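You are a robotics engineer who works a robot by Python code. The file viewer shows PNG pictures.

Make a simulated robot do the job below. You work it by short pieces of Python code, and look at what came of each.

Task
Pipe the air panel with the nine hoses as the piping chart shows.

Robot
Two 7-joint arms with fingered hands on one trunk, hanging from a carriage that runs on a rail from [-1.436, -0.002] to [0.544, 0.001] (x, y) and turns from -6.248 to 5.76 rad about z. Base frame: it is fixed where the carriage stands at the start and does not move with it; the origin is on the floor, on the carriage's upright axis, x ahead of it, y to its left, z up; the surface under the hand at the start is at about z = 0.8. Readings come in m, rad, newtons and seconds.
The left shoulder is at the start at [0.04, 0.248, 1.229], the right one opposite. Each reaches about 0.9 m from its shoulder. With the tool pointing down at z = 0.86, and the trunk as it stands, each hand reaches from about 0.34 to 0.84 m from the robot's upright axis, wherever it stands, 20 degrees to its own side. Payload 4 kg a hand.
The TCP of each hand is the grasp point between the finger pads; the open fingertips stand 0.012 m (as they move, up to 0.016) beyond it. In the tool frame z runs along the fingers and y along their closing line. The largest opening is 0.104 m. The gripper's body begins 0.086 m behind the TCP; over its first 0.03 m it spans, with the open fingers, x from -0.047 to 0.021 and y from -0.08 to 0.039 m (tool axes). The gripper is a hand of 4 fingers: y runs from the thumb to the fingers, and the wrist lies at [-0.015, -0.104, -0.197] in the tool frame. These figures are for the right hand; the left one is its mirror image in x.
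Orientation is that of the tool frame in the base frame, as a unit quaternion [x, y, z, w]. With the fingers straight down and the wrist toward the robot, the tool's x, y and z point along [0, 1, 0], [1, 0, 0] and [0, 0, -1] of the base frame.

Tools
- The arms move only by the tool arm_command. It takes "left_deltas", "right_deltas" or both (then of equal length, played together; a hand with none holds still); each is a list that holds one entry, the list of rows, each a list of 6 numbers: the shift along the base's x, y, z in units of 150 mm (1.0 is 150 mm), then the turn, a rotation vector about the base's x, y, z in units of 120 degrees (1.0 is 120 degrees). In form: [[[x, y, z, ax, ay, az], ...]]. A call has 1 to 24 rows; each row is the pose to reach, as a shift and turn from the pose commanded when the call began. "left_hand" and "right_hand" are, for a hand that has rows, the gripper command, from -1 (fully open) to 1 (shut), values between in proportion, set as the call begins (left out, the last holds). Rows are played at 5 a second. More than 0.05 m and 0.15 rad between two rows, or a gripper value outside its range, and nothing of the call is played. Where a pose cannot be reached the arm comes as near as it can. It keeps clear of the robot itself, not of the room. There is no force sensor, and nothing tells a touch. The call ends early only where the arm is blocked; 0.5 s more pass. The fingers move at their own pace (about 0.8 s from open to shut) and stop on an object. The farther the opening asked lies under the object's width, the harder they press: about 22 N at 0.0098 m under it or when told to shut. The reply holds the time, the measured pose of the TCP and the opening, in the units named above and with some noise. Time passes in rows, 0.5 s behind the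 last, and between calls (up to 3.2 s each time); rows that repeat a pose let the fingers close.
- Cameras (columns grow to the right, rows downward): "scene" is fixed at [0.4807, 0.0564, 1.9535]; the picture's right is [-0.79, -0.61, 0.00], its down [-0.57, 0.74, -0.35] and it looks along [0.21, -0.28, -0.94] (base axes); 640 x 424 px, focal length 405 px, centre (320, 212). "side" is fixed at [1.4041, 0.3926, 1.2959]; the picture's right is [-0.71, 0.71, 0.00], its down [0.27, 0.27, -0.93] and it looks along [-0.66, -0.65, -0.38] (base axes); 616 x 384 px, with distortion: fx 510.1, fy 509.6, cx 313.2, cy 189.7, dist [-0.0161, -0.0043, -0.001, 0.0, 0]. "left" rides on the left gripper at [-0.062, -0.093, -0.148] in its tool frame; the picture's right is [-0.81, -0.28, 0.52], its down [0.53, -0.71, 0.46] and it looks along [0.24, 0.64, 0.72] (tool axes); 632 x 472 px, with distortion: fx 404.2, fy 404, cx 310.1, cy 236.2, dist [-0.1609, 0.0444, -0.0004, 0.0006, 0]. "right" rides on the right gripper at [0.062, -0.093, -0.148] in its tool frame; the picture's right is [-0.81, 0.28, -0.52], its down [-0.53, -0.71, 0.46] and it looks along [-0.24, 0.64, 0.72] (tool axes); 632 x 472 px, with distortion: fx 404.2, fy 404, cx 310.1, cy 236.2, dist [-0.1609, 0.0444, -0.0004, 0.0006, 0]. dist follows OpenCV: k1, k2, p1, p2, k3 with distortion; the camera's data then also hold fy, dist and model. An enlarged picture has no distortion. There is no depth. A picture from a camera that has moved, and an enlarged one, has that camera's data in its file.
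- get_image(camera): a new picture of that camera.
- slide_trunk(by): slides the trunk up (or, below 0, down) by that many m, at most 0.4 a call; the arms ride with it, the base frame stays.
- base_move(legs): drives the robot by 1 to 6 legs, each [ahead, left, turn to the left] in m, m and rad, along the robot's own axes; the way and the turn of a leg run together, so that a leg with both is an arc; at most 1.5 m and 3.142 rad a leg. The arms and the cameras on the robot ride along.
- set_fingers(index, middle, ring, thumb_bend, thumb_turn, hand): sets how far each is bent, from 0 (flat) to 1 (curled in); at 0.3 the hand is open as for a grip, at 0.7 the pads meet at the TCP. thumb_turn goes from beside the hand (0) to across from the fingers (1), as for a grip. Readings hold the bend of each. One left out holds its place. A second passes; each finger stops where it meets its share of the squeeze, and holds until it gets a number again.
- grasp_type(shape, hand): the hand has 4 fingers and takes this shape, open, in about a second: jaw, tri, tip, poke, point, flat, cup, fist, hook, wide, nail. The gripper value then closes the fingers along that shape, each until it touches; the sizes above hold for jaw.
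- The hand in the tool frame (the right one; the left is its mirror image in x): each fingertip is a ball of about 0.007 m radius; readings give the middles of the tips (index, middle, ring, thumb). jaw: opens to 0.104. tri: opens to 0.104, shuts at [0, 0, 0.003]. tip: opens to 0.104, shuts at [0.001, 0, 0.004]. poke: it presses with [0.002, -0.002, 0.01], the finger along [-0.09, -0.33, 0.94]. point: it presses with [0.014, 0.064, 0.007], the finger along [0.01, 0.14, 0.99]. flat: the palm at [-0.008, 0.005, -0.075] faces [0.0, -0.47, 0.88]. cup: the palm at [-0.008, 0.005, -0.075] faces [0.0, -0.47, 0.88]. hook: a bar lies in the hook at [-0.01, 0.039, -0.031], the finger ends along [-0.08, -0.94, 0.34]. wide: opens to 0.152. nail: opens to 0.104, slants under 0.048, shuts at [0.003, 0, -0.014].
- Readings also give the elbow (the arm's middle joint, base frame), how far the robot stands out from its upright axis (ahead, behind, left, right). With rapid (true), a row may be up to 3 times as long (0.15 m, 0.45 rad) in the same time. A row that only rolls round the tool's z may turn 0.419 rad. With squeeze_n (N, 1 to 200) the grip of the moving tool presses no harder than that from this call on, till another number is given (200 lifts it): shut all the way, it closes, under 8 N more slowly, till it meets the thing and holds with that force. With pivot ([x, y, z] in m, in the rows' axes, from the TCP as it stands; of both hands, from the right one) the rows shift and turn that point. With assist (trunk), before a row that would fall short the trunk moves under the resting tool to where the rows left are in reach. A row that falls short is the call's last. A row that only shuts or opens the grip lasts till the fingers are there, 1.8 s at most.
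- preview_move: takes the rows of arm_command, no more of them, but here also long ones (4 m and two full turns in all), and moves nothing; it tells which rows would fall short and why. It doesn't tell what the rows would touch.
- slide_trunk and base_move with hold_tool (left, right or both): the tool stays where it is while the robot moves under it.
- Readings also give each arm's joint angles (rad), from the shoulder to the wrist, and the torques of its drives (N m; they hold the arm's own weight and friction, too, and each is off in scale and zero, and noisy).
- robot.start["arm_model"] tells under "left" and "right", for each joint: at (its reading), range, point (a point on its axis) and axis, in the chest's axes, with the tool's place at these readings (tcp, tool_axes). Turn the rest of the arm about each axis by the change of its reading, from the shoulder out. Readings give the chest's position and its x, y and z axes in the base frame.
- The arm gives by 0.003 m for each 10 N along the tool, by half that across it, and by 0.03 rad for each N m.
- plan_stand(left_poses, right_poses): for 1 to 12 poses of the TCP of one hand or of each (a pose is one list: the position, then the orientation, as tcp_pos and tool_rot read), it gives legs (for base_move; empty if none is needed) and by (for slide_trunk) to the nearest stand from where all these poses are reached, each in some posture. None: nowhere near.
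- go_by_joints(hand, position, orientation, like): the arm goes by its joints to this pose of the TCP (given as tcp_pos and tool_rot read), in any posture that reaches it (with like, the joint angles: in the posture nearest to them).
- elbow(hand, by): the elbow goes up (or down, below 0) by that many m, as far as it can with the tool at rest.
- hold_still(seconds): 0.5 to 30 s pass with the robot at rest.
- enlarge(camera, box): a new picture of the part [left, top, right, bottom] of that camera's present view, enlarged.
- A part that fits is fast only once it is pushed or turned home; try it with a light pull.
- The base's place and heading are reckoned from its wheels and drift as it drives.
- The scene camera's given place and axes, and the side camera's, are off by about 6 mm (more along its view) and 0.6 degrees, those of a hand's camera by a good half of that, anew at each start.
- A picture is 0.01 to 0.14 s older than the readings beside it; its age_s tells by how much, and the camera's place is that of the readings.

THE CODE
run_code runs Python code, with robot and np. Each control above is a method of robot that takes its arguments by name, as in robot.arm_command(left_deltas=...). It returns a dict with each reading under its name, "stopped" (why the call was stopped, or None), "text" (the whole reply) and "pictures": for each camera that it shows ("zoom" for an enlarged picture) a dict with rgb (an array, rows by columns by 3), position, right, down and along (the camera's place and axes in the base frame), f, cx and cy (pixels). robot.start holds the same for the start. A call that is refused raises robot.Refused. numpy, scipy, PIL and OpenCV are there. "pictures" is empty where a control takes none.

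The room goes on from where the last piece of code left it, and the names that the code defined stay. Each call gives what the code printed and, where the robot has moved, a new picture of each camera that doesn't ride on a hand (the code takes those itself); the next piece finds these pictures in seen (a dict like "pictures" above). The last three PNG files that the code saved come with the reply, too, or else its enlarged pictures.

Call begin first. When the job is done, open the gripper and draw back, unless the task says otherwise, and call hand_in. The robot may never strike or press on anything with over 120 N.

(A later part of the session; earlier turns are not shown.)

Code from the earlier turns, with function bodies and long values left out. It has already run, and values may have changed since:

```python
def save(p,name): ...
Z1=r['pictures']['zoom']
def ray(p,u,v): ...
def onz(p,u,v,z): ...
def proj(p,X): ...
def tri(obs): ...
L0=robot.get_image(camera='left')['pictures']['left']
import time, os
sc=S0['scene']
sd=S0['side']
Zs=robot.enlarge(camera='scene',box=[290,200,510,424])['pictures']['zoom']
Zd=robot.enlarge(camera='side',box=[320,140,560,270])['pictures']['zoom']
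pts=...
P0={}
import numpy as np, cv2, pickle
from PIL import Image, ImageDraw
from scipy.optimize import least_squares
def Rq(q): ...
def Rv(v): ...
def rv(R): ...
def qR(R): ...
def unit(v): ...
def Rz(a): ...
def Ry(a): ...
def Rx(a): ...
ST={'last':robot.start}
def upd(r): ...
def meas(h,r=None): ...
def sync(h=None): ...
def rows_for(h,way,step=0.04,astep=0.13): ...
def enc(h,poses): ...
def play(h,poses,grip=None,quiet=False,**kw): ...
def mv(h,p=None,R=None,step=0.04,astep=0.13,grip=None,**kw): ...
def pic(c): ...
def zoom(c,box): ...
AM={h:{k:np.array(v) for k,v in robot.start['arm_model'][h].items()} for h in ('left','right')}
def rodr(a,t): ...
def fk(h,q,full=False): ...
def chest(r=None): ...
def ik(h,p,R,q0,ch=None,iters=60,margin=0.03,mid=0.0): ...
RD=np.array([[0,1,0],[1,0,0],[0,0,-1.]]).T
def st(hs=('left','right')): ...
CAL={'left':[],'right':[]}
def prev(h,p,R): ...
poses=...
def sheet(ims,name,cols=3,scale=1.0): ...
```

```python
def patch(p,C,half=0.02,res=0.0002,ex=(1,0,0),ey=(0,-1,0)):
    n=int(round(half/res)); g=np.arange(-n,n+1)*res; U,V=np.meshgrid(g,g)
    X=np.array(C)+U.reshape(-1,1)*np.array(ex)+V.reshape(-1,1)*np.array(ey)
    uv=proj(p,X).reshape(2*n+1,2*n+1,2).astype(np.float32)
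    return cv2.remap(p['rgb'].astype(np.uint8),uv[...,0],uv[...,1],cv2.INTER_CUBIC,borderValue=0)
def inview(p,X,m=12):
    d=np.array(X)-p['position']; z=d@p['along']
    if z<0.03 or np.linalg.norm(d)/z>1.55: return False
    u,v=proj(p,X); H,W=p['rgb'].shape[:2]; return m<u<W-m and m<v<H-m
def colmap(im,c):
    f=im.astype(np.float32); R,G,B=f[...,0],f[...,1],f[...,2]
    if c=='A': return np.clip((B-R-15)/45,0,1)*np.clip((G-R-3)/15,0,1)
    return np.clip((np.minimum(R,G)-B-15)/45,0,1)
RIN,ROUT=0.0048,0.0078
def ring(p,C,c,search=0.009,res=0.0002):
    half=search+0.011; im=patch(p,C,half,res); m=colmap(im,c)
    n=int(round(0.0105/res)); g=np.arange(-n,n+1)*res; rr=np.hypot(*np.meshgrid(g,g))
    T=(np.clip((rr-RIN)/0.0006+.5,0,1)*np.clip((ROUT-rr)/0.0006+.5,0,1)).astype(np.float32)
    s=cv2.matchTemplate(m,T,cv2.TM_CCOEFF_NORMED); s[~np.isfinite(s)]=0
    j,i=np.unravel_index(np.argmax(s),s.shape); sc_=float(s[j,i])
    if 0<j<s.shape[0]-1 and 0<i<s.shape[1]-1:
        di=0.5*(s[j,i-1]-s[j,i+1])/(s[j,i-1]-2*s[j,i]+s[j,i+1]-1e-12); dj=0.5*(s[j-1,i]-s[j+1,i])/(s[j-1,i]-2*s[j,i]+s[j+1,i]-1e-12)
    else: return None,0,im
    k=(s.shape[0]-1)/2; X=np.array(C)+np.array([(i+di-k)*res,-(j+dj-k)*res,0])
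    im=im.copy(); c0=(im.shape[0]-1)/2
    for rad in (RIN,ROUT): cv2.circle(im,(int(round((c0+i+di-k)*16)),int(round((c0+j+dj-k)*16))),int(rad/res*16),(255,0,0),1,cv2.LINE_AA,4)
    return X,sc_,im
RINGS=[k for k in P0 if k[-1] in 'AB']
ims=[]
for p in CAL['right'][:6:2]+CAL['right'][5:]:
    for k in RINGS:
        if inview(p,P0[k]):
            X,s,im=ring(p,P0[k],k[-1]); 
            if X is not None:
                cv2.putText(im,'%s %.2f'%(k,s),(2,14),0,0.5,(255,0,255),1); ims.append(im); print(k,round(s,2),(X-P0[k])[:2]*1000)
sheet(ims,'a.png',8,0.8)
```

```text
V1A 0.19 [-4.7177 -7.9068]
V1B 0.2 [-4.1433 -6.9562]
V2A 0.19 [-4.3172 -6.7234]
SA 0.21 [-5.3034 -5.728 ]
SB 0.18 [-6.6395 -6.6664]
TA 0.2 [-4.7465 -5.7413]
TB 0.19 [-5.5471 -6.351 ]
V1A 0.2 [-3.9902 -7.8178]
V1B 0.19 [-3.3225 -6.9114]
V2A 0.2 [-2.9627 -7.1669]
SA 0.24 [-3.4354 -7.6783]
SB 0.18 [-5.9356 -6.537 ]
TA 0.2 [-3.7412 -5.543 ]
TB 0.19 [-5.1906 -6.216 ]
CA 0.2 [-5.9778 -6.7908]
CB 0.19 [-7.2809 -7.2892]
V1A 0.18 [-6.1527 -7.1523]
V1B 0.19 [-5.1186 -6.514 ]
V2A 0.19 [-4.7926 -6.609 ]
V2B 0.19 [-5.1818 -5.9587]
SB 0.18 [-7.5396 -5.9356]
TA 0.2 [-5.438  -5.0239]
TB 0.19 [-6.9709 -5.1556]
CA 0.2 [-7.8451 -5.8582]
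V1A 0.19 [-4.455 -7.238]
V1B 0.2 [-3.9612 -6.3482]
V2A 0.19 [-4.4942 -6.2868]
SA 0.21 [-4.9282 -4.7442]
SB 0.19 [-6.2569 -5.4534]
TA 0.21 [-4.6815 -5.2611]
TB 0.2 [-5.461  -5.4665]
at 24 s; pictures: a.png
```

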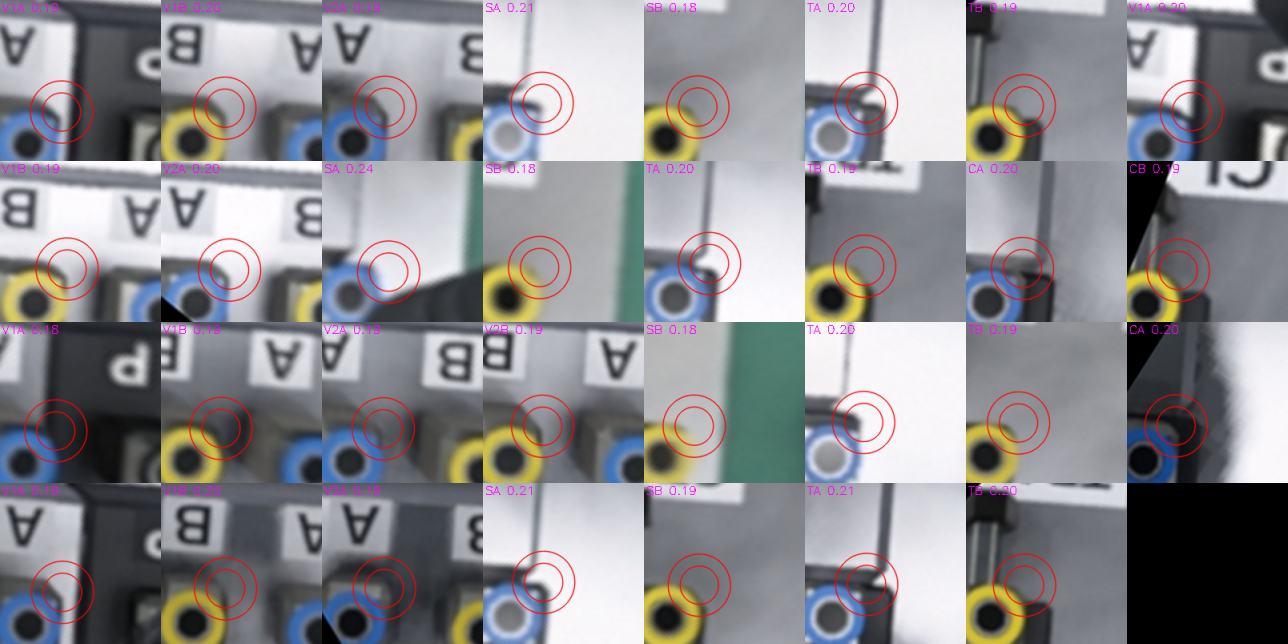

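```python
P1={k:v+np.array([-0.013,-0.015,0]) for k,v in P0.items()}
mv('right',[0.46,-0.33,1.12],RD); st(['right'])
CAL['right'].append(pic('right'))
upd(robot.grasp_type(shape='tip',hand='left')); mv('left',grip=0.7)
poses=[([0.46,0.02,1.06],RD),([0.42,-0.05,1.03],Rz(-25)@RD),([0.36,-0.05,1.03],Rz(-45)@Ry(5)@RD),([0.42,-0.08,1.0],Rz(-20)@Rx(-15)@RD),([0.48,-0.06,0.99],Rz(-10)@Ry(10)@RD),([0.36,-0.06,1.0],Rz(-30)@Ry(10)@Rx(-10)@RD)]
for p,R in poses:
    t=prev('left',p,R)
    if not t.startswith('every row'): print(t); continue
    r=mv('left',p,R); st(['left'])
    robot.hold_still(seconds=0.5)
    CAL['left'].append(pic('left'))
sheet(CAL['left'],'a.png',3,0.7)
```

```text
right [0.4597, -0.3294, 1.1194] q [0.007, 0.883, 0.037, 2.293, 0.698, -1.475, 0.52] elb [0.072, -0.4989, 1.173] open 0.0147
base [0.0001, 0.0047, -0.001] chest [0.0002, -0.0002, 1.3795] out [0.655, 0.094, 0.41, 0.583] t 25.3
left [0.4604, 0.0188, 1.0598] q [0.443, 0.248, -0.857, 2.061, 0.003, -1.74, 0.885] elb [0.1948, 0.3065, 1.1001] open 0.0157
base [0.0001, 0.0047, -0.001] chest [0.0003, -0.0001, 1.3802] out [0.503, 0.094, 0.379, 0.582] t 30.2
left [0.4201, -0.0525, 1.0283] q [0.438, 0.248, -0.981, 2.033, 0.141, -1.52, 0.653] elb [0.1918, 0.3021, 1.0962] open 0.0157
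base [0.0001, 0.0047, -0.001] chest [0.0002, -0.0003, 1.3801] out [0.503, 0.094, 0.376, 0.582] t 32.0
left [0.3602, -0.052, 1.0301] q [0.443, 0.318, -1.014, 2.135, 0.374, -1.522, 0.417] elb [0.1912, 0.3241, 1.1011] open 0.0157
base [0.0001, 0.0047, -0.001] chest [0.0, -0.0002, 1.3801] out [0.502, 0.094, 0.398, 0.582] t 33.7
left [0.4201, -0.0803, 0.9998] q [0.319, 0.229, -0.902, 1.962, 0.194, -1.304, 0.754] elb [0.1605, 0.3005, 1.0815] open 0.0157
base [0.0001, 0.0047, -0.001] chest [-0.0004, -0.0006, 1.3782] out [0.503, 0.094, 0.37, 0.582] t 35.6
left [0.4793, -0.0599, 0.99] q [0.524, 0.061, -0.906, 1.662, 0.133, -1.587, 0.763] elb [0.2226, 0.2455, 1.1068] open 0.0157
base [0.0001, 0.0047, -0.001] chest [-0.0005, -0.0007, 1.3782] out [0.54, 0.094, 0.321, 0.583] t 37.1
left [0.3602, -0.0597, 1.0002] q [0.33, 0.251, -0.932, 2.051, 0.33, -1.531, 0.618] elb [0.1624, 0.306, 1.0824] open 0.0157
base [0.0001, 0.0047, -0.001] chest [-0.0003, -0.0008, 1.3783] out [0.503, 0.094, 0.378, 0.583] t 38.8
at 39 s; pictures: scene, side, a.png
```

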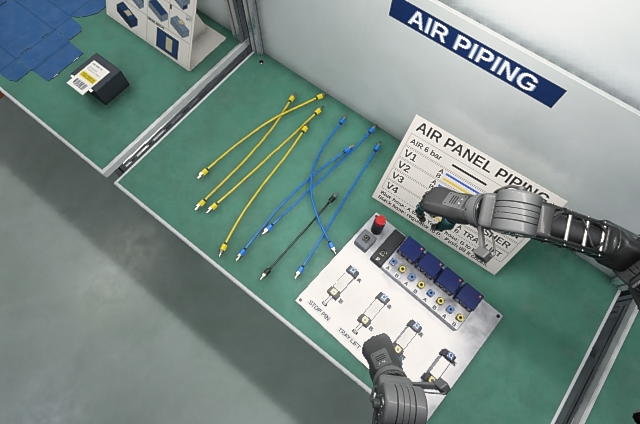

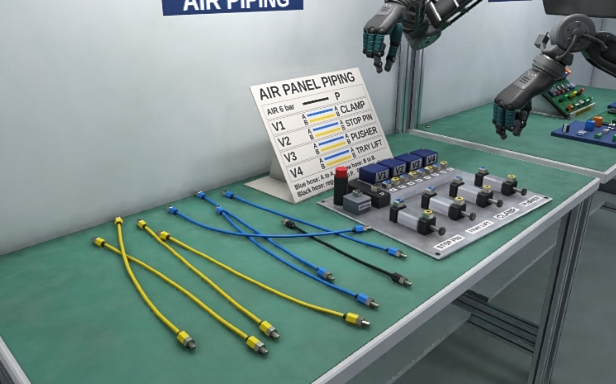

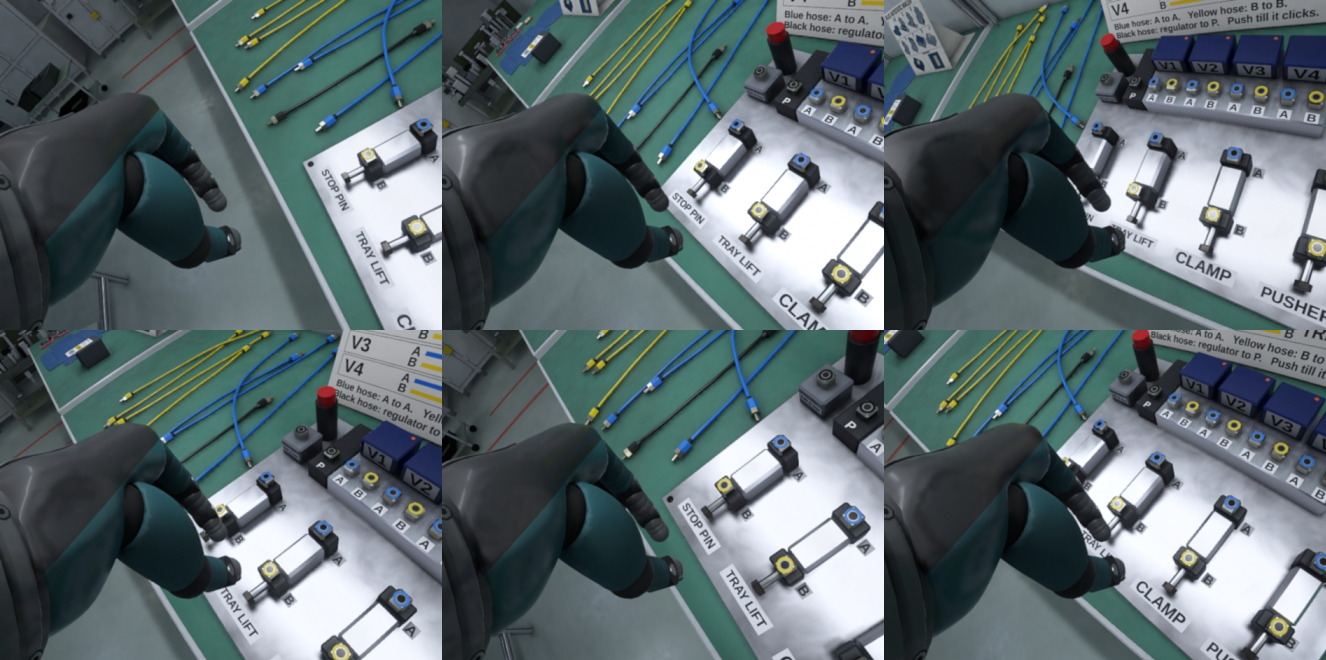

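```python
DT={c:np.zeros(6) for c in ('left','right','scene','side')}
def fix(p,c=None,d=None):
    c=c or p['cam']; d=DT[c] if d is None else d
    raw=p.get('raw',p)
    C=np.array([raw['right'],raw['down'],raw['along']]).T
    U,_,Vt=np.linalg.svd(C); C=U@Vt
    C2=C@Rv(d[3:]); q=dict(raw); q['raw']=raw; q['cam']=c
    q['position']=np.array(raw['position'])+C@d[:3]; q['right'],q['down'],q['along']=C2.T
    return q
def collect(P,search,thr=0.75):
    obs=[]
    for h in CAL:
        for n,p in enumerate(CAL[h]):
            q=fix(p)
            for k in RINGS:
                if inview(q,P[k],18):
                    X,s,im=ring(q,P[k],k[-1],search)
                    if X is not None and s>thr: obs.append((h,n,k,proj(q,X),s))
    return obs
def bundle(obs,P):
    keys=RINGS; views=[(h,n) for h in CAL for n in range(len(CAL[h]))]
    def unpack(x):
        return {'left':x[:6],'right':x[6:12]},{k:x[12+3*i:15+3*i] for i,k in enumerate(keys)},{v:x[60+6*i:66+6*i] for i,v in enumerate(views)}
    def res(x):
        D,Q,E=unpack(x); cams={v:fix(CAL[v[0]][v[1]],d=D[v[0]]+E[v]) for v in views}
        r=[(proj(cams[(h,n)],Q[k])-uv)/0.3 for h,n,k,uv,s in obs]
        return np.concatenate(r+[D[h]/np.r_[[0.004]*3,[0.007]*3] for h in D]+[E[v]/np.r_[[0.0005]*3,[0.002]*3] for v in views]+[(Q[k]-P[k])/0.05 for k in keys])
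    x0=np.r_[DT['left'],DT['right'],np.concatenate([P[k] for k in keys]),np.zeros(6*len(views))]
    s=least_squares(res,x0,loss='soft_l1',x_scale=0.001); D,Q,E=unpack(s.x)
    print('rms px',np.sqrt(np.mean((res(s.x)[:2*len(obs)]*0.3)**2)),len(obs))
    return D,Q,E
obs=collect(P1,0.012,0.7); D,Q,E=bundle(obs,P1); DT.update(D); P1.update(Q)
obs=collect(P1,0.004,0.78); D,Q,E=bundle(obs,P1); DT.update(D); P1.update(Q)
print(DT)
for k in RINGS: print(k,Q[k],sum(o[2]==k for o in obs))
for v in E: print(v,E[v]*1000)
```

```text
rms px 0.06652680704031921 96
rms px 0.06726362990874232 75
{'left': array([ 0.0013,  0.0003, -0.0013, -0.0018, -0.002 ,  0.0026]), 'right': array([-0.0015,  0.0001,  0.0039, -0.0037,  0.0005,  0.0016]), 'scene': array([0., 0., 0., 0., 0., 0.]), 'side': array([0., 0., 0., 0., 0., 0.])}
V1A [ 0.4697 -0.2944  0.8531] 6
V1B [ 0.4379 -0.292   0.8529] 11
V2A [ 0.4051 -0.2894  0.8527] 4
V2B [ 0.3733 -0.2869  0.8526] 5
V3A [ 0.3405 -0.2843  0.8526] 1
V3B [ 0.3086 -0.2818  0.8526] 3
V4A [ 0.2757 -0.2774  0.8551] 0
V4B [ 0.2439 -0.2757  0.8549] 0
SA [ 0.5441 -0.2052  0.8547] 6
SB [ 0.5503 -0.1257  0.8548] 6
TA [ 0.4346 -0.1965  0.8547] 8
TB [ 0.441  -0.117   0.8545] 10
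CA [ 0.3251 -0.1879  0.8545] 7
CB [ 0.3314 -0.1082  0.8546] 5
PA [ 0.2157 -0.1796  0.8573] 1
PB [ 0.2219 -0.0994  0.8545] 2
('left', 0) [-0.0816 -0.0742  0.1066  0.5194 -0.6871 -0.0482]
('left', 1) [-0.3326 -0.0632  0.0097  0.8212 -1.9415  0.167 ]
('left', 2) [-0.1798  0.1408 -0.1356 -0.0435 -0.5933  0.8656]
('left', 3) [ 0.1048  0.0029 -0.1253 -0.2903  0.8044 -0.0385]
('left', 4) [ 0.1696  0.2832 -0.158  -1.1954  1.1666  0.3934]
('left', 5) [ 0.3419 -0.2807  0.3194 -0.0515  0.7466 -1.2498]
('right', 0) [-0.0216 -0.2564 -0.3796  1.1234 -0.6431  0.1344]
('right', 1) [ 0.2552  0.166  -0.3391 -0.7424  1.0288 -0.4198]
('right', 2) [-0.1151 -0.0344 -0.1445 -0.4189 -0.4634  0.7484]
('right', 3) [-0.203   0.507   0.573  -1.1395 -1.0622  0.3953]
('right', 4) [-0.0214 -0.4001  0.0823  1.7065  0.2704  0.044 ]
('right', 5) [ 0.1522 -0.1388  0.2181  0.412   1.1977  0.4338]
('right', 6) [-0.0523  0.2138  0.1099 -0.9456 -0.1698 -1.4158]
at 39 s; pictures: none, as the robot has not moved
```

```python
def zat(c,X,half=None,size=0.05,base=None):
    b=fix(base or pic(c),c); u,v=proj(b,X); H,W=b['rgb'].shape[:2]
    if half is None: half=size*b['f']/np.linalg.norm(np.array(X)-b['position'])
    half=max(half,H/12); hw=half*W/H
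    l=np.clip(u-hw,0,W-2*hw); t=np.clip(v-half,0,H-2*half)
    return fix(zoom(c,[l,t,l+2*hw,t+2*half]),c)
A=zat('left',[0.49,-0.31,0.865],size=0.055); B=zat('right',[0.50,-0.31,0.865],size=0.065)
save(A,'a.png'); save(B,'b.png')
C=zat('left',[0.735,-0.045,0.81],size=0.03); save(C,'c.png')
```

```text
at 39 s; pictures: a.png, b.png, c.png
```

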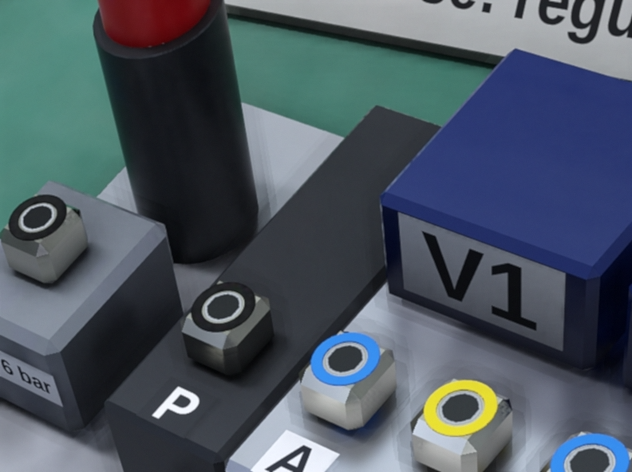

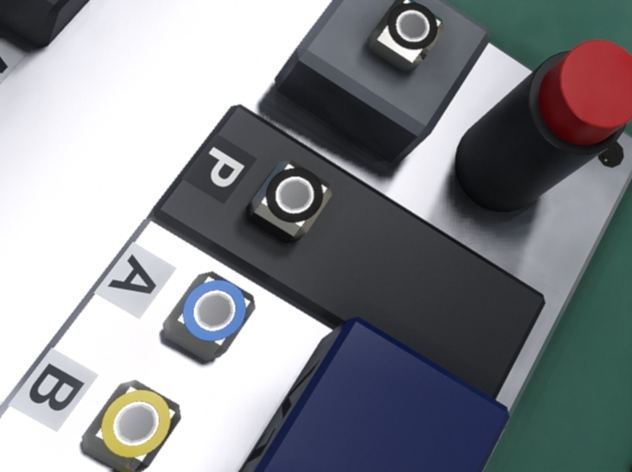

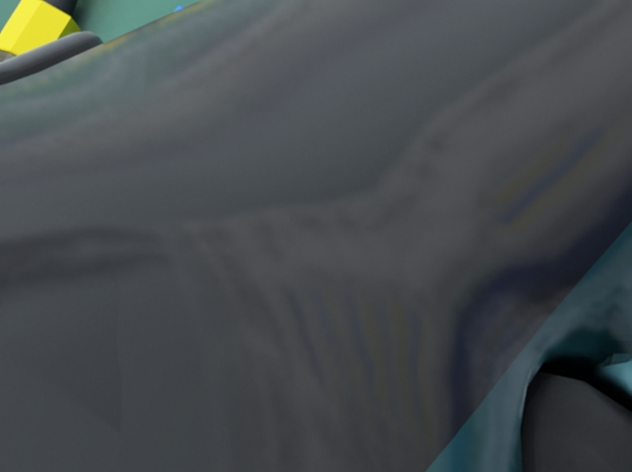

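```python
ang=np.degrees(np.arctan2(*(P1['V1A']-P1['V3B'])[[1,0]])); ang2=np.degrees(np.arctan2(*(P1['SB']-P1['PB'])[[1,0]])); print(ang,ang2)
RP=Rz(ang2); O=P1['V1A'].copy()
def pan(X): return (np.array(X)-O)@RP
for n,a,b in [('V1A',(345,359),(214,310)),('V1B',(461,406),(136,424)),('P',(223,305),(294,193)),('REG',(38,216),(411,23)),('valve top front corner',(388,192),(358,320)),('valve top back corner',(517,49),(506,408)),('Pblock back corner',(378,107),(543,298))]:
    X,e=tri([(A,*a),(B,*b)]); print(n,X,pan(X),e)
    if n in('P','REG'): P1[n]=X
for k in P1: print(k,pan(P1[k]))
# plug size from earlier pictures
L0['cam']='left'; Lf=fix(L0); Lz=fix(CAL['left'][4])
Rz_=fix(CAL['right'][5])
Image.fromarray(np.hstack([cv2.resize(Lz['rgb'][0:236,200:516].astype(np.uint8),None,fx=2,fy=2,interpolation=cv2.INTER_CUBIC),cv2.resize(Rz_['rgb'][0:236,100:416].astype(np.uint8),None,fx=2,fy=2,interpolation=cv2.INTER_CUBIC)])).save('a.png')
```

```text
-4.492363078843901 -4.580553932182905
V1A [ 0.4697 -0.2944  0.8521] [-0.     0.    -0.001] [0.0001, 0.0001]
V1B [ 0.4376 -0.292   0.8527] [-0.0322 -0.0001 -0.0004] [0.0001, 0.0001]
P [ 0.5064 -0.2971  0.8531] [ 0.0367  0.0002 -0.    ] [0.0001, 0.0001]
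REG [ 0.5677 -0.3017  0.8576] [0.0982 0.0006 0.0045] [0.0003, 0.0003]
valve top front corner [ 0.4785 -0.3279  0.869 ] [ 0.0114 -0.0327  0.0159] [0.0003, 0.0003]
valve top back corner [ 0.4745 -0.376   0.8695] [ 0.0113 -0.0809  0.0164] [0.0007, 0.0007]
Pblock back corner [ 0.518  -0.3821  0.8367] [ 0.0551 -0.0836 -0.0164] [0.0002, 0.0002]
REG [0.0982 0.0006 0.0045]
P [ 0.0367  0.0002 -0.    ]
V1A [0. 0. 0.]
V1B [-0.0319 -0.0001 -0.0002]
V2A [-0.0648 -0.0002 -0.0005]
V2B [-0.0967 -0.0002 -0.0005]
V3A [-0.1296 -0.0003 -0.0005]
V3B [-0.1617 -0.0002 -0.0005]
V4A [-0.1948  0.0015  0.002 ]
V4B [-0.2266  0.0006  0.0018]
SA [0.067  0.0948 0.0015]
SB [0.0668 0.1746 0.0017]
TA [-0.0428  0.0948  0.0016]
TB [-0.0428  0.1746  0.0014]
CA [-0.1527  0.0946  0.0014]
CB [-0.1527  0.1746  0.0015]
PA [-0.2624  0.0942  0.0042]
PB [-0.2627  0.1746  0.0014]
red [ 0.096  -0.0545  0.0438]
at 39 s; pictures: a.png
```

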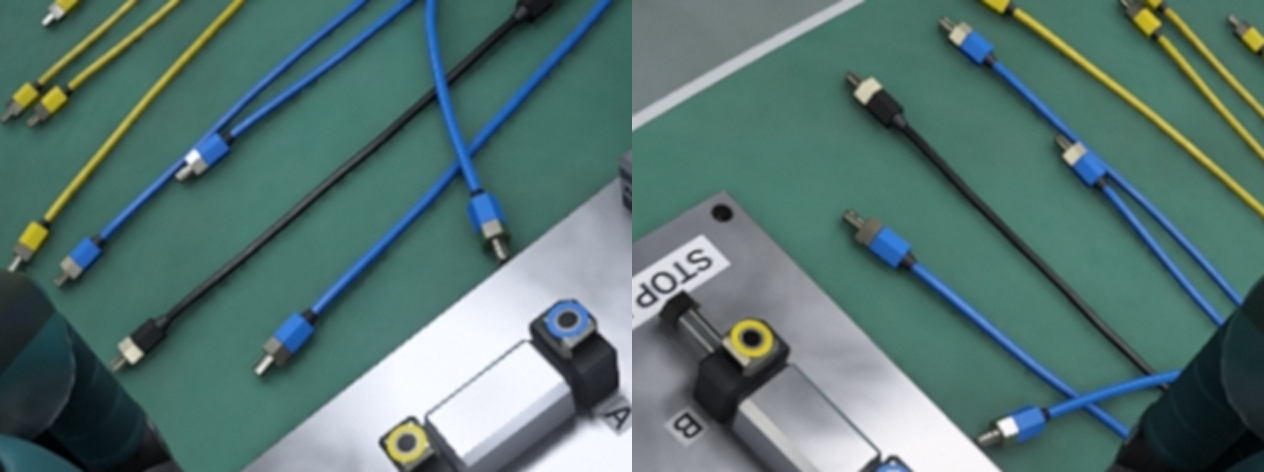

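```python
Xp=np.array([0.665,-0.085,0.808])
mv('left',[0.60,0.03,0.95],Ry(5)@RD); 
mv('right',[0.62,-0.22,0.97],Rz(10)@RD); st()
A=zat('left',Xp,size=0.03); B=zat('right',Xp,size=0.03)
save(A,'a.png'); save(B,'b.png'); print(A['f'],B['f'])
```

```text
left [0.6009, 0.0287, 0.9506] q [0.625, 0.152, -0.82, 1.381, 0.154, -1.312, 0.784] elb [0.2472, 0.2756, 1.1281] open 0.0157
right [0.6184, -0.219, 0.9684] q [0.457, 0.483, -0.504, 1.562, 0.447, -1.126, 0.295] elb [0.1941, -0.3862, 1.1275] open 0.0147
base [0.0001, 0.0047, -0.001] chest [-0.0005, -0.0008, 1.378] out [0.664, 0.094, 0.354, 0.466] t 42.9
2185.3 2120.1
at 43 s; pictures: scene, side, a.png, b.png
```

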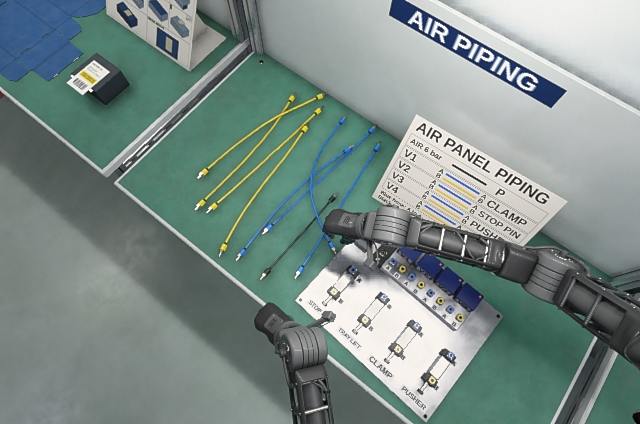

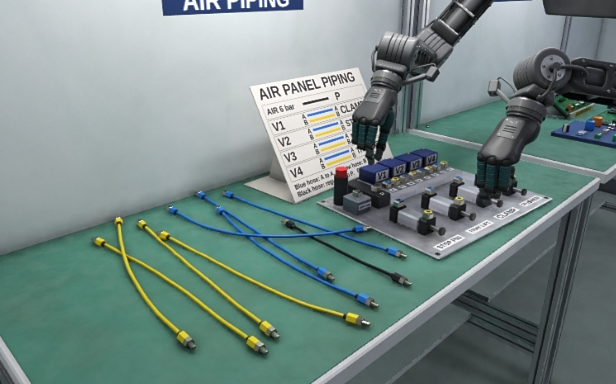

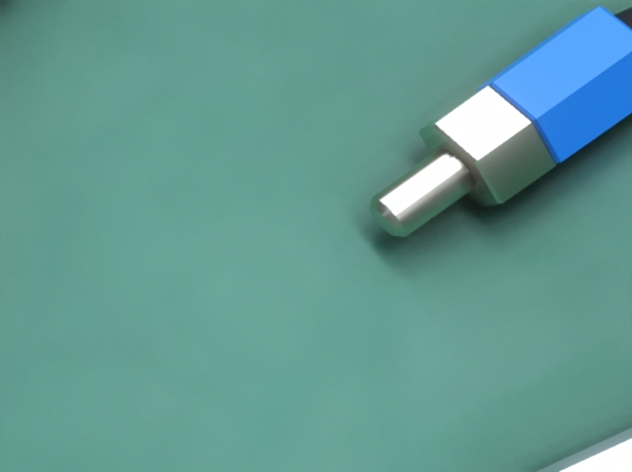

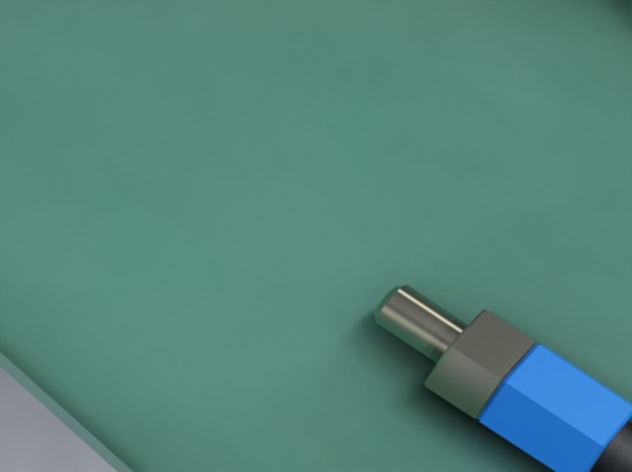

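```python
Xp,e=tri([(A,515,135),(B,515,385)]); print(Xp,e)
A=zat('left',Xp,size=0.028); B=zat('right',Xp,size=0.028)
save(A,'a.png'); save(B,'b.png'); print(A['f'],B['f'])
```

```text
[ 0.6686 -0.1166  0.7985] [0.0012, 0.0012]
2066.5 2196.0
at 43 s; pictures: a.png, b.png
```

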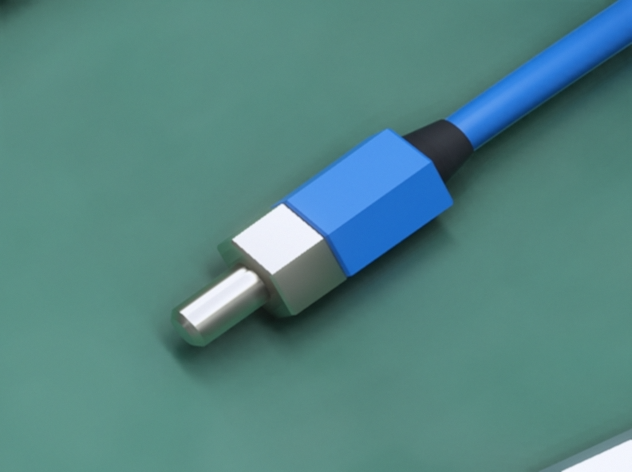

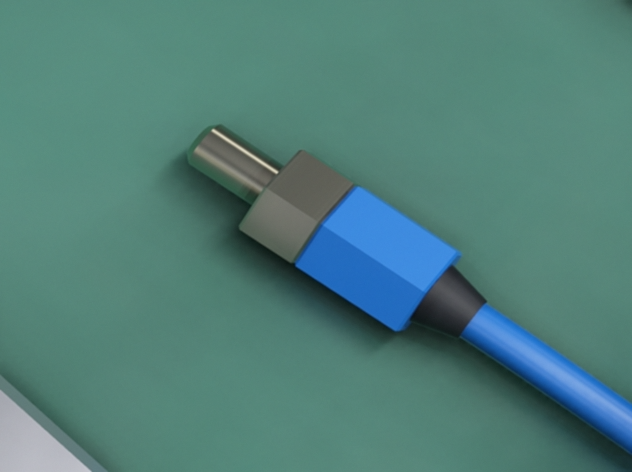

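```python
V={}
for n,a,b in [('bf_far',(286,203),(358,186)),('bf_near',(327,238),(322,224)),('bb_near',(431,161),(425,288)),('bb_far',(388,128),(459,252)),('bf_side',(348,276),(295,263)),('bb_side',(453,203),(398,331)),('n_far',(232,238),(302,150)),('n_near',(273,274),(267,187)),('n_side',(296,315),(239,226)),('tip',(183,329),(199,142)),('boot',(459,135),(474,320))]:
    X,e=tri([(A,*a),(B,*b)]); V[n]=X; print(n,X*1000,e)
d=lambda a,b: round(1000*np.linalg.norm(V[a]-V[b]),2)
print('side',d('bf_far','bf_near'),d('bb_far','bb_near'),d('bf_near','bf_side'),d('n_far','n_near'),'blue len',d('bf_near','bb_near'),'tot',d('n_near','bb_near'))
ax=unit(V['n_near']-V['bb_near']); print(ax,(V['tip']-V['n_near'])@ax,(V['boot']-V['n_near'])@ax)
dist=np.linalg.norm(V['tip']-B['position']); print('mm/px',dist/B['f']*1000)
```

```text
bf_far [ 671.9715 -116.3136  807.7825] [0.0009, 0.0009]
bf_near [ 663.7752 -116.9991  808.0561] [0.0009, 0.0009]
bb_near [ 665.3486 -133.5383  809.1795] [0.0009, 0.0009]
bb_far [ 673.7083 -133.0405  808.0873] [0.0008, 0.0008]
bf_side [ 659.9447 -117.3287  801.508 ] [0.0008, 0.0008]
bb_side [ 661.6633 -134.2206  801.2422] [0.0008, 0.0008]
n_far [ 670.7869 -107.4431  808.6614] [0.0006, 0.0006]
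n_near [ 662.7396 -108.2524  808.7792] [0.0008, 0.0008]
n_side [ 658.5759 -108.444   802.2677] [0.0009, 0.0009]
tip [665.5096 -95.6567 801.6559] [0.0004, 0.0004]
boot [ 669.7759 -140.8656  802.4112] [0.0007, 0.0007]
side 8.23 8.45 7.59 8.09 blue len 16.65 tot 25.42
[-0.1026  0.9946 -0.0157] 0.012355476131441733 -0.03305886008557686
mm/px 0.16042517307585158
at 43 s; pictures: none, as the robot has not moved
```

```python
PM=dict(R=0.0081,L1=0.009,L2=0.026,Ls=0.0128,rs=0.0035,rb0=0.0048,rb1=0.0033,L3=0.0335)
# plug frame: origin = centre of the nut's front face, z = towards stem tip, x = towards a hex corner
def plug_edges(o,Rp,cam,pm=None):
    pm=pm or PM; c=(np.array(cam)-o)@Rp; R=pm['R']; P=[];T=[];W=[]
    an=np.radians(np.arange(6)*60); Vx=np.c_[np.cos(an),np.sin(an),0*an]*R
    nf=np.c_[np.cos(an+np.pi/6),np.sin(an+np.pi/6),0*an]; vis=(nf@c-R*0.866)/np.linalg.norm(c)>0.03
    ez=np.array([0,0,1.]); front=c[2]>0; back=c[2]<-pm['L2']
    def seg(a,b,n,w):
        for t in (np.arange(n)+.5)/n: P.append(a+(b-a)*t); T.append(unit(b-a)); W.append(w)
    for i in range(6):
        a,b=vis[i-1],vis[i]
        if a or b:
            w=1.0 if a!=b else 0.7
            seg(Vx[i]-ez*0.001,Vx[i]-ez*0.008,4,w); seg(Vx[i]-ez*0.010,Vx[i]-ez*0.025,8,w)
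        v0,v1=Vx[i]*0.85+Vx[(i+1)%6]*0.15,Vx[i]*0.15+Vx[(i+1)%6]*0.85
        if vis[i]: seg(v0-ez*pm['L1'],v1-ez*pm['L1'],4,1.0)
        if vis[i] or front: seg(v0,v1,4,0.8)
        if vis[i] or back: seg(v0-ez*pm['L2'],v1-ez*pm['L2'],4,0.8)
    n0=len(P)
    u=unit([c[0],c[1],0]); s=np.cross(ez,u)
    for sg in (1,-1):
        seg(sg*s*pm['rs']+ez*0.001,sg*s*pm['rs']+ez*(pm['Ls']-0.0015),8,1.0)
        seg(sg*s*pm['rb0']-ez*(pm['L2']+0.0003),sg*s*pm['rb1']-ez*pm['L3'],4,0.5)
    for t in np.radians(np.linspace(-55,55,6)):
        sg=1 if c[2]<pm['Ls'] else -1
        d=sg*u*np.cos(t)+s*np.sin(t); el=abs(c[2]-pm['Ls'])/np.linalg.norm(c)
        if el>0.62: P.append(d*pm['rs']+ez*(pm['Ls']-0.0012))
        else: P.append(d*(pm['rs']-0.0012)+ez*pm['Ls'])
        T.append(np.cross(ez,d)); W.append(0.7)
    P=np.array(P);T=np.array(T);W=np.array(W); keep=np.ones(len(P),bool)
    ts=np.arange(0.0008,0.045,0.001); D=c-P; D/=np.linalg.norm(D,axis=1)[:,None]; Q=P[:,None]+D[:,None]*ts[None,:,None]
    inhex=((Q@nf.T).max(-1)<R*0.866-0.0003)&(Q[...,2]<-0.0002)&(Q[...,2]>-pm['L2']+0.0002); rr=np.hypot(Q[...,0],Q[...,1])
    inst=(rr<pm['rs']-0.0002)&(Q[...,2]>0)&(Q[...,2]<pm['Ls']-0.0013); inho=(rr<0.004)&(Q[...,2]<-pm['L2'])
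    keep=~(inhex|inst|inho).any(1)
    return P[keep],T[keep],W[keep]
def occl(X,cam,occ):
    k=np.ones(len(X),bool); D=cam-X; L=np.linalg.norm(D,axis=1); D=D/L[:,None]
    for c,r in occ:
        t=np.clip(((c-X)*D).sum(1),0,L); k&=np.linalg.norm(X+D*t[:,None]-c,axis=1)>r
    return k
def prep(p):
    if '_f' not in p: p['_f']=cv2.GaussianBlur(np.sqrt(p['rgb'].astype(np.float32)+8)*16,(0,0),0.9)
    return p['_f']
def edge_search(p,o,Rp,rng,occ,pm=None,zmin=None):
    P,T,W=plug_edges(o,Rp,p['position'],pm); X=o+P@Rp.T; k=occl(X,p['position'],occ)
    if zmin is not None: k&=X[:,2]>zmin
    P,T,W,X=P[k],T[k],W[k],X[k]
    if len(P)<5: return None
    uv=proj(p,X); t=proj(p,X+T@Rp.T*0.0005)-uv; t/=np.linalg.norm(t,axis=1)[:,None]+1e-9; n=np.c_[-t[:,1],t[:,0]]
    sc_=p['f']/np.linalg.norm(o-p['position']); m=max(2,int(np.ceil(rng*sc_))); g=np.arange(-m-1,m+2)
    H,Wd=p['rgb'].shape[:2]; k=(uv[:,0]>3)&(uv[:,0]<Wd-4)&(uv[:,1]>3)&(uv[:,1]<H-4)
    if k.sum()<5: return None
    P,W,uv,t,n=P[k],W[k],uv[k],t[k],n[k]; f=prep(p); prof=0
    for dt in (-0.0006*sc_,0,0.0006*sc_):
        S=(uv[:,None]+t[:,None]*dt+n[:,None]*g[None,:,None]).astype(np.float32)
        prof=prof+cv2.remap(f,S[...,0],S[...,1],cv2.INTER_LINEAR,borderMode=cv2.BORDER_REPLICATE)/3
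    G=np.linalg.norm(prof[:,2:]-prof[:,:-2],axis=2); gg=g[1:-1]
    Sg=np.minimum(G,30)**0.7*np.exp(-0.5*(gg/(0.7*m))**2)+G*1e-2
    pk=np.zeros_like(G,bool); pk[:,1:-1]=(G[:,1:-1]>=G[:,:-2])&(G[:,1:-1]>=G[:,2:]); Sg=Sg*pk
    j=np.clip(Sg.argmax(1),1,len(gg)-2); I=np.arange(len(j)); a,b,c=G[I,j-1],G[I,j],G[I,j+1]
    off=gg[j]+np.clip(0.5*(a-c)/(a-2*b+c-1e-9),-.5,.5); w=W*np.clip((b-3)/12,0,1)*(Sg.max(1)>0)
    return dict(P=P,n=n,tg=uv+n*off[:,None],w=w,W=W,sc=sc_,off=off/sc_)
def fit_plug(ims,o,Rp,occ=(),rngs=(0.003,0.002,0.0012,0.0007,0.0004,0.0004),prior=None,sig=None,zmin=None):
    o=np.array(o,float); o0,R0=prior if prior else (o.copy(),Rp.copy())
    sig=np.array([0.005]*3+[0.2]*3) if sig is None else np.array(sig)
    for rng in rngs:
        E=[(p,edge_search(p,o,Rp,rng,occ,zmin=zmin)) for p in ims]; E=[(p,e) for p,e in E if e]
        if not E: return o,Rp,0
        def res(x):
            R2=Rp@Rv(x[3:]); o2=o+x[:3]
            r=[((proj(p,o2+e['P']@R2.T)-e['tg'])*e['n']).sum(1)/e['sc']/(rng*0.3)*np.sqrt(e['w']) for p,e in E]
            return np.concatenate(r+[np.r_[o2-o0,rv(R0.T@R2)]/sig])
        x=np.zeros(6)
        for it in range(4):
            r=res(x); J=np.array([(res(x+np.eye(6)[i]*(1e-5 if i<3 else 1e-3))-r)/(1e-5 if i<3 else 1e-3) for i in range(6)]).T
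            w=1/(1+r*r); w[-6:]=1
            x=x-np.linalg.solve(J.T@(J*w[:,None]),J.T@(w*r))
        o=o+x[:3]; Rp=Rp@Rv(x[3:])
    E=[edge_search(p,o,Rp,0.0005,occ,zmin=zmin) for p in ims]; E=[e for e in E if e]
    s=sum((e['w']*np.exp(-0.5*(e['off']/0.00022)**2)).sum() for e in E)/max(1e-9,sum(e['W'].sum() for e in E))
    return o,Rp,s
def draw(p,o=None,Rp=None,occ=(),pts=(),crop=None):
    im=p['rgb'].astype(np.uint8).copy()
    if o is not None:
        P,T,W=plug_edges(o,Rp,p['position']); X=o+P@Rp.T; X=X[occl(X,p['position'],occ)]
        if len(X)>1:
            for u,v in proj(p,X): cv2.circle(im,(int(u*16),int(v*16)),20,(255,0,0),-1,cv2.LINE_AA,4)
    for X in pts:
        for u,v in np.atleast_2d(proj(p,X)): cv2.circle(im,(int(u*16),int(v*16)),24,(255,0,255),-1,cv2.LINE_AA,4)
    return im
def frame(a,x=None):
    a=unit(a); x=np.cross([0,0,1.],a) if x is None else np.array(x,float); x=unit(x-a*(x@a)); return np.c_[x,np.cross(a,x),a]
o0=np.array([0.6667,-0.108,0.8013]); Rp0=frame(ax)
for ims in ([A],[B],[A,B]):
    t=time.time(); o,Rp,s=fit_plug(ims,o0,Rp0); print(o*1000,Rp[:,2],Rp[:,0],s,time.time()-t)
    if len(ims)==1: Image.fromarray(draw(ims[0],o,Rp)).save('a.png' if ims[0] is A else 'b.png')
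for i in range(4): print(pic('right')['position'],pic('right')['along'])
```

```text
[ 665.9763 -107.3064  801.626 ] [-0.0852  0.9959 -0.0318] [-0.9964 -0.0852  0.001 ] 0.7671075697565062 0.13724780082702637
[ 666.3284 -107.5525  803.9076] [-0.1276  0.9905  0.0511] [-0.9917 -0.1282  0.0081] 0.830953259949681 0.10048270225524902
[ 666.808  -107.7614  800.0742] [-0.094   0.9947 -0.0416] [-0.9867 -0.0875  0.1368] 0.4122844173888726 0.14665699005126953
[ 0.515  -0.1744  1.115 ] [ 0.6788 -0.1298 -0.7227]
[ 0.515  -0.1744  1.115 ] [ 0.6788 -0.1298 -0.7227]
[ 0.515  -0.1744  1.115 ] [ 0.6788 -0.1298 -0.7227]
[ 0.515  -0.1744  1.115 ] [ 0.6788 -0.1298 -0.7227]
at 43 s; pictures: a.png, b.png
```

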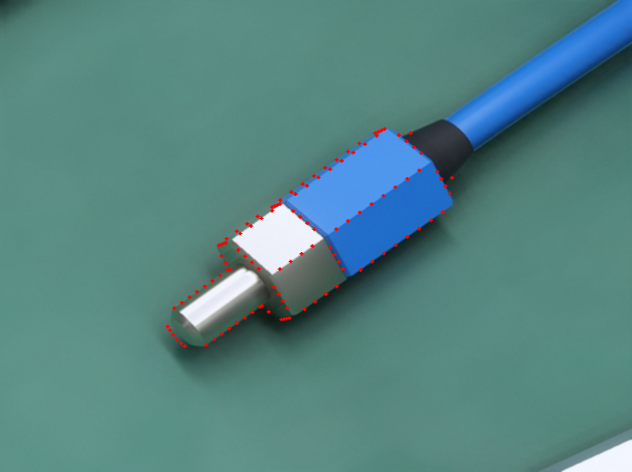

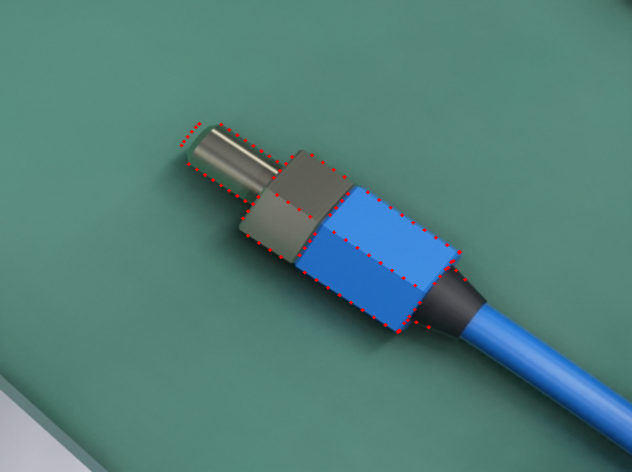

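```python
def tot():
    return sum(fit_plug([p],o0,Rp0,prior=(o0,Rp0),sig=[0.005,0.005,0.001,0.03,0.03,0.03])[2] for p in (A,B))
PM.update(Ls=0.012,rb0=0.0044)
for rep in range(2):
  for k,vals in [('R',[0.0078,0.0079,0.008,0.0081,0.0082]),('L2',[0.025,0.0253,0.0256,0.026]),('L1',[0.0084,0.0087,0.009,0.0093]),('Ls',[0.0112,0.0115,0.0118,0.012,0.0123]),('rs',[0.003,0.0032,0.0034,0.0036]),('rb0',[0.004,0.0043,0.0046,0.0049]),('rb1',[0.0029,0.0031,0.0033,0.0035])]:
    sc_=[]
    for v in vals: PM[k]=v; sc_.append(tot())
    PM[k]=vals[int(np.argmax(sc_))]
    if rep: print(k,PM[k],np.round(sc_,3))
M=[]
for i in range(10):
    upd(robot.hold_still(seconds=0.5)); p=pic('right'); q=pic('left'); M.append(np.r_[p['position'],p['along'],meas('right')[0],q['position'],q['along']])
M=np.array(M); print(M.mean(0)); print(M.std(0)*1000)
print(A['raw']['position'],A['raw']['along'],B['raw']['position'],B['raw']['along'])
```

```text
R 0.008 [1.411 1.493 1.566 1.561 1.47 ]
L2 0.026 [1.456 1.479 1.504 1.566]
L1 0.009 [1.456 1.509 1.566 1.474]
Ls 0.0118 [1.546 1.537 1.566 1.562 1.538]
rs 0.0034 [1.47  1.397 1.586 1.566]
rb0 0.004 [1.586 1.578 1.579 1.581]
rb1 0.0029 [1.586 1.586 1.586 1.579]
[ 0.5143 -0.1741  1.1134  0.6799 -0.1318 -0.7214  0.6182 -0.2193  0.9686
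  0.5193 -0.0328  1.1052  0.5832  0.2412 -0.7757]
[0.03   0.     0.     0.06   0.04   0.06   0.0458 0.04   0.     0.
 0.03   0.     0.     0.06   0.03  ]
[ 0.5191 -0.0329  1.1051] [ 0.5832  0.2413 -0.7757] [ 0.515  -0.1744  1.115 ] [ 0.6788 -0.1298 -0.7227]
at 48 s; pictures: scene, side
```

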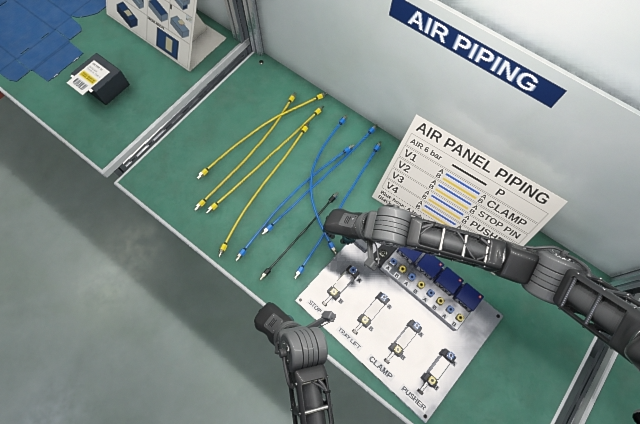

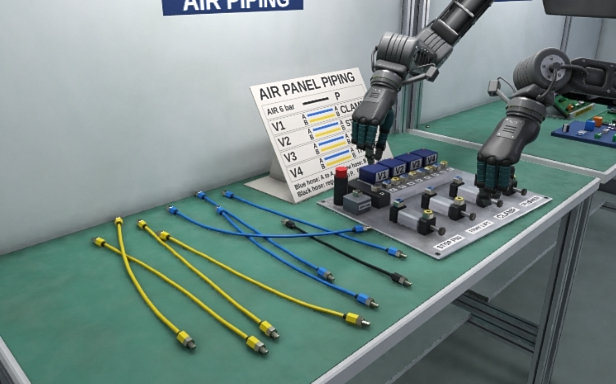

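```python
PM.update(R=0.00805,rs=0.0034,rb0=0.0043,rb1=0.0031)
PANEL={'REG':(0.0982,0.0003,0.0045),'P':(0.0367,0,-0.0003)}
for i in range(4):
    PANEL['V%dA'%(i+1)]=(-0.06485*i,-0.0001,-0.0004); PANEL['V%dB'%(i+1)]=(-0.06485*i-0.03195,-0.0001,-0.0004)
for i,c in enumerate('STCP'):
    PANEL[c+'A']=(0.067-0.10987*i,0.0947,0.0015); PANEL[c+'B']=(0.067-0.10987*i,0.1746,0.0015)
PANEL={k:np.array(v) for k,v in PANEL.items()}
PF={'O':O.copy(),'R':RP.copy()}
def sock(k): return PF['O']+PF['R']@PANEL[k]
SW={k:sock(k) for k in PANEL}
for c,Z,idx in (('scene',Zs,0),('side',Zd,1)):
    Z['cam']=c
    ob=[(SW[k],np.array(pts[k][idx],float),Z,1.0) for k in PANEL]
    for it in range(2):
        f=lambda d: np.concatenate([(proj(fix(z,c,d),X)-uv)/s for X,uv,z,s in ob]+[d/np.r_[0.006,0.006,0.01,0.01,0.01,0.01]])
        s=least_squares(f,DT[c],x_scale=0.001); DT[c]=s.x; print(c,s.x,np.sqrt(np.mean(s.fun[:-6]**2)))
        q=fix(Z,c); ob=[]
        for k in RINGS:
            X,s_,im=ring(q,SW[k],k[-1],0.004)
            if X is not None and s_>0.6: ob.append((SW[k],proj(q,X),Z,0.25))
        print(len(ob))
        if len(ob)<8: break
print(tri([(fix(sc,'scene'),389,15),(fix(sd,'side'),163,15)]))
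print('chart',[tri([(fix(sc,'scene'),*a),(fix(sd,'side'),*b)]) for a,b in [((416,114),(250,86)),((372,198),(296,204))]])
ZT=0.7943
def Rtool(h,a,out,phi):
    a=unit(a); out=np.array(out,float); out=unit(out-a*(out@a)); f=np.radians(phi)
    x=np.sin(f)*a+np.cos(f)*out; z=np.cos(f)*a-np.sin(f)*out
    if h=='left': x=-x
    return np.c_[x,np.cross(z,x),z]
PIN={'right':np.array([0.001,0,0.003]),'left':np.array([-0.001,0,0.003])}
UP=np.array([0,0,1.])
def hdir(d): return np.array([np.cos(np.radians(d)),np.sin(np.radians(d)),0])
Z1['cam']='scene'; Zf=fix(Z1)
ends={'K1':((266,386),(281,368)),'K2':((408,226),(394,243)),'B1f':((405,339),(394,318)),'B1b':((422,83),(412,100)),'B2f':((330,384),(343,362)),'B2b':((486,131),(477,150)),
'B3f':((270,303),(286,286)),'B3b':((477,103),(465,117)),'B4f':((222,351),(236,330)),'B4b':((438,139),(420,151)),
'Y1f':((190,344),(201,320)),'Y1b':((353,96),(343,114)),'Y2f':((166,262),(186,247)),'Y2b':((381,66),(367,82)),'Y3f':((145,258),(163,240)),'Y3b':((328,42),(319,59)),'Y4f':((149,199),(169,184)),'Y4b':((388,43),(369,52))}
END={}
for k,(t,b) in ends.items():
    T=onz(Zf,*t,ZT+0.007); Bk=onz(Zf,*b,ZT+0.007); a=unit(T-Bk); END[k]=((T+Bk)/2+a*0.008,a); print(k,END[k][0],round(np.degrees(np.arctan2(a[1],a[0]))))
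for n in ['K']: print(np.linalg.norm(END['K1'][0]-END['K2'][0]))
for n in ['B1','B2','B3','B4','Y1','Y2','Y3','Y4']: print(n,np.linalg.norm(END[n+'f'][0]-END[n+'b'][0]))
o,a=END['K1']; Rg=Rtool('right',a,UP,50)
print(prev('right',o-a*0.016+UP*0.08,Rg)); print(ik('right',o,Rg,ST['last']['right_joint angles']))
```

```text
scene [ 0.0047 -0.0008  0.0028  0.0016  0.0108 -0.0079] 0.47587752497857755
16
scene [ 0.0054 -0.0006  0.0025  0.0011  0.0101 -0.0075] 0.22142958370440072
16
side [ 0.0007 -0.0018  0.006   0.0029 -0.0034  0.0042] 0.8224758184872487
8
side [-0.0026  0.0012  0.008   0.0025 -0.0005 -0.0036] 0.3388674932118093
8
(array([ 0.8106, -0.661 ,  1.2286]), [0.0008, 0.0008])
chart [(array([ 0.6417, -0.5866,  1.0645]), [0.0004, 0.0004]), (array([ 0.6333, -0.437 ,  0.7996]), [0.0007, 0.0007])]
K1 [ 0.7394 -0.0443  0.8013] 90
K2 [ 0.7269 -0.3739  0.8013] -90
B1f [ 0.6242 -0.231   0.8013] 154
B1b [ 0.8732 -0.6152  0.8013] -80
B2f [ 0.6648 -0.1091  0.8013] 98
B2b [ 0.7243 -0.604   0.8013] -77
B3f [ 0.8213 -0.1516  0.8013] 87
B3b [ 0.7727 -0.6437  0.8013] -90
B4f [ 0.8316 -0.0459  0.8013] 98
B4b [ 0.7879 -0.5397  0.8013] -106
Y1f [ 0.8814 -0.0242  0.8013] 108
Y1b [ 0.9541 -0.5164  0.8013] -77
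Y2f [ 0.9998 -0.102   0.8013] 79
Y2b [ 0.9558 -0.5971  0.8013] -89
Y3f [ 1.0338 -0.0868  0.8013] 88
Y3b [ 1.0622 -0.58    0.8013] -75
Y4f [ 1.1011 -0.1688  0.8013] 80
Y4b [ 0.9813 -0.6474  0.8013] -112
0.3298835637293383
B1 0.45789224032352455
B2 0.4983960823921486
B3 0.4944750767862736
B4 0.49576434483886733
Y1 0.49754239493883556
Y2 0.4971157382812922
Y3 0.49406688920350383
Y4 0.49338510337727004
right hand would fall short: row 3 (row 3: the arm is stretched; short by 0.02 m and 0.07 rad; the last pose is in reach with the trunk moved by -0.05 m; with assist the robot looks for a place from which the rows are in reach)
right fingertips at the last pose, as now bent (base frame): [[0.754, -0.057, 0.878], [0.735, -0.097, 0.911], [0.732, -0.115, 0.908], [0.725, -0.058, 0.878]]
(array([ 0.9738, -0.2226, -0.3136,  0.0846,  1.974 , -0.4698, -1.1455]), np.float64(0.21054464999222472))
at 48 s; pictures: scene, side
```

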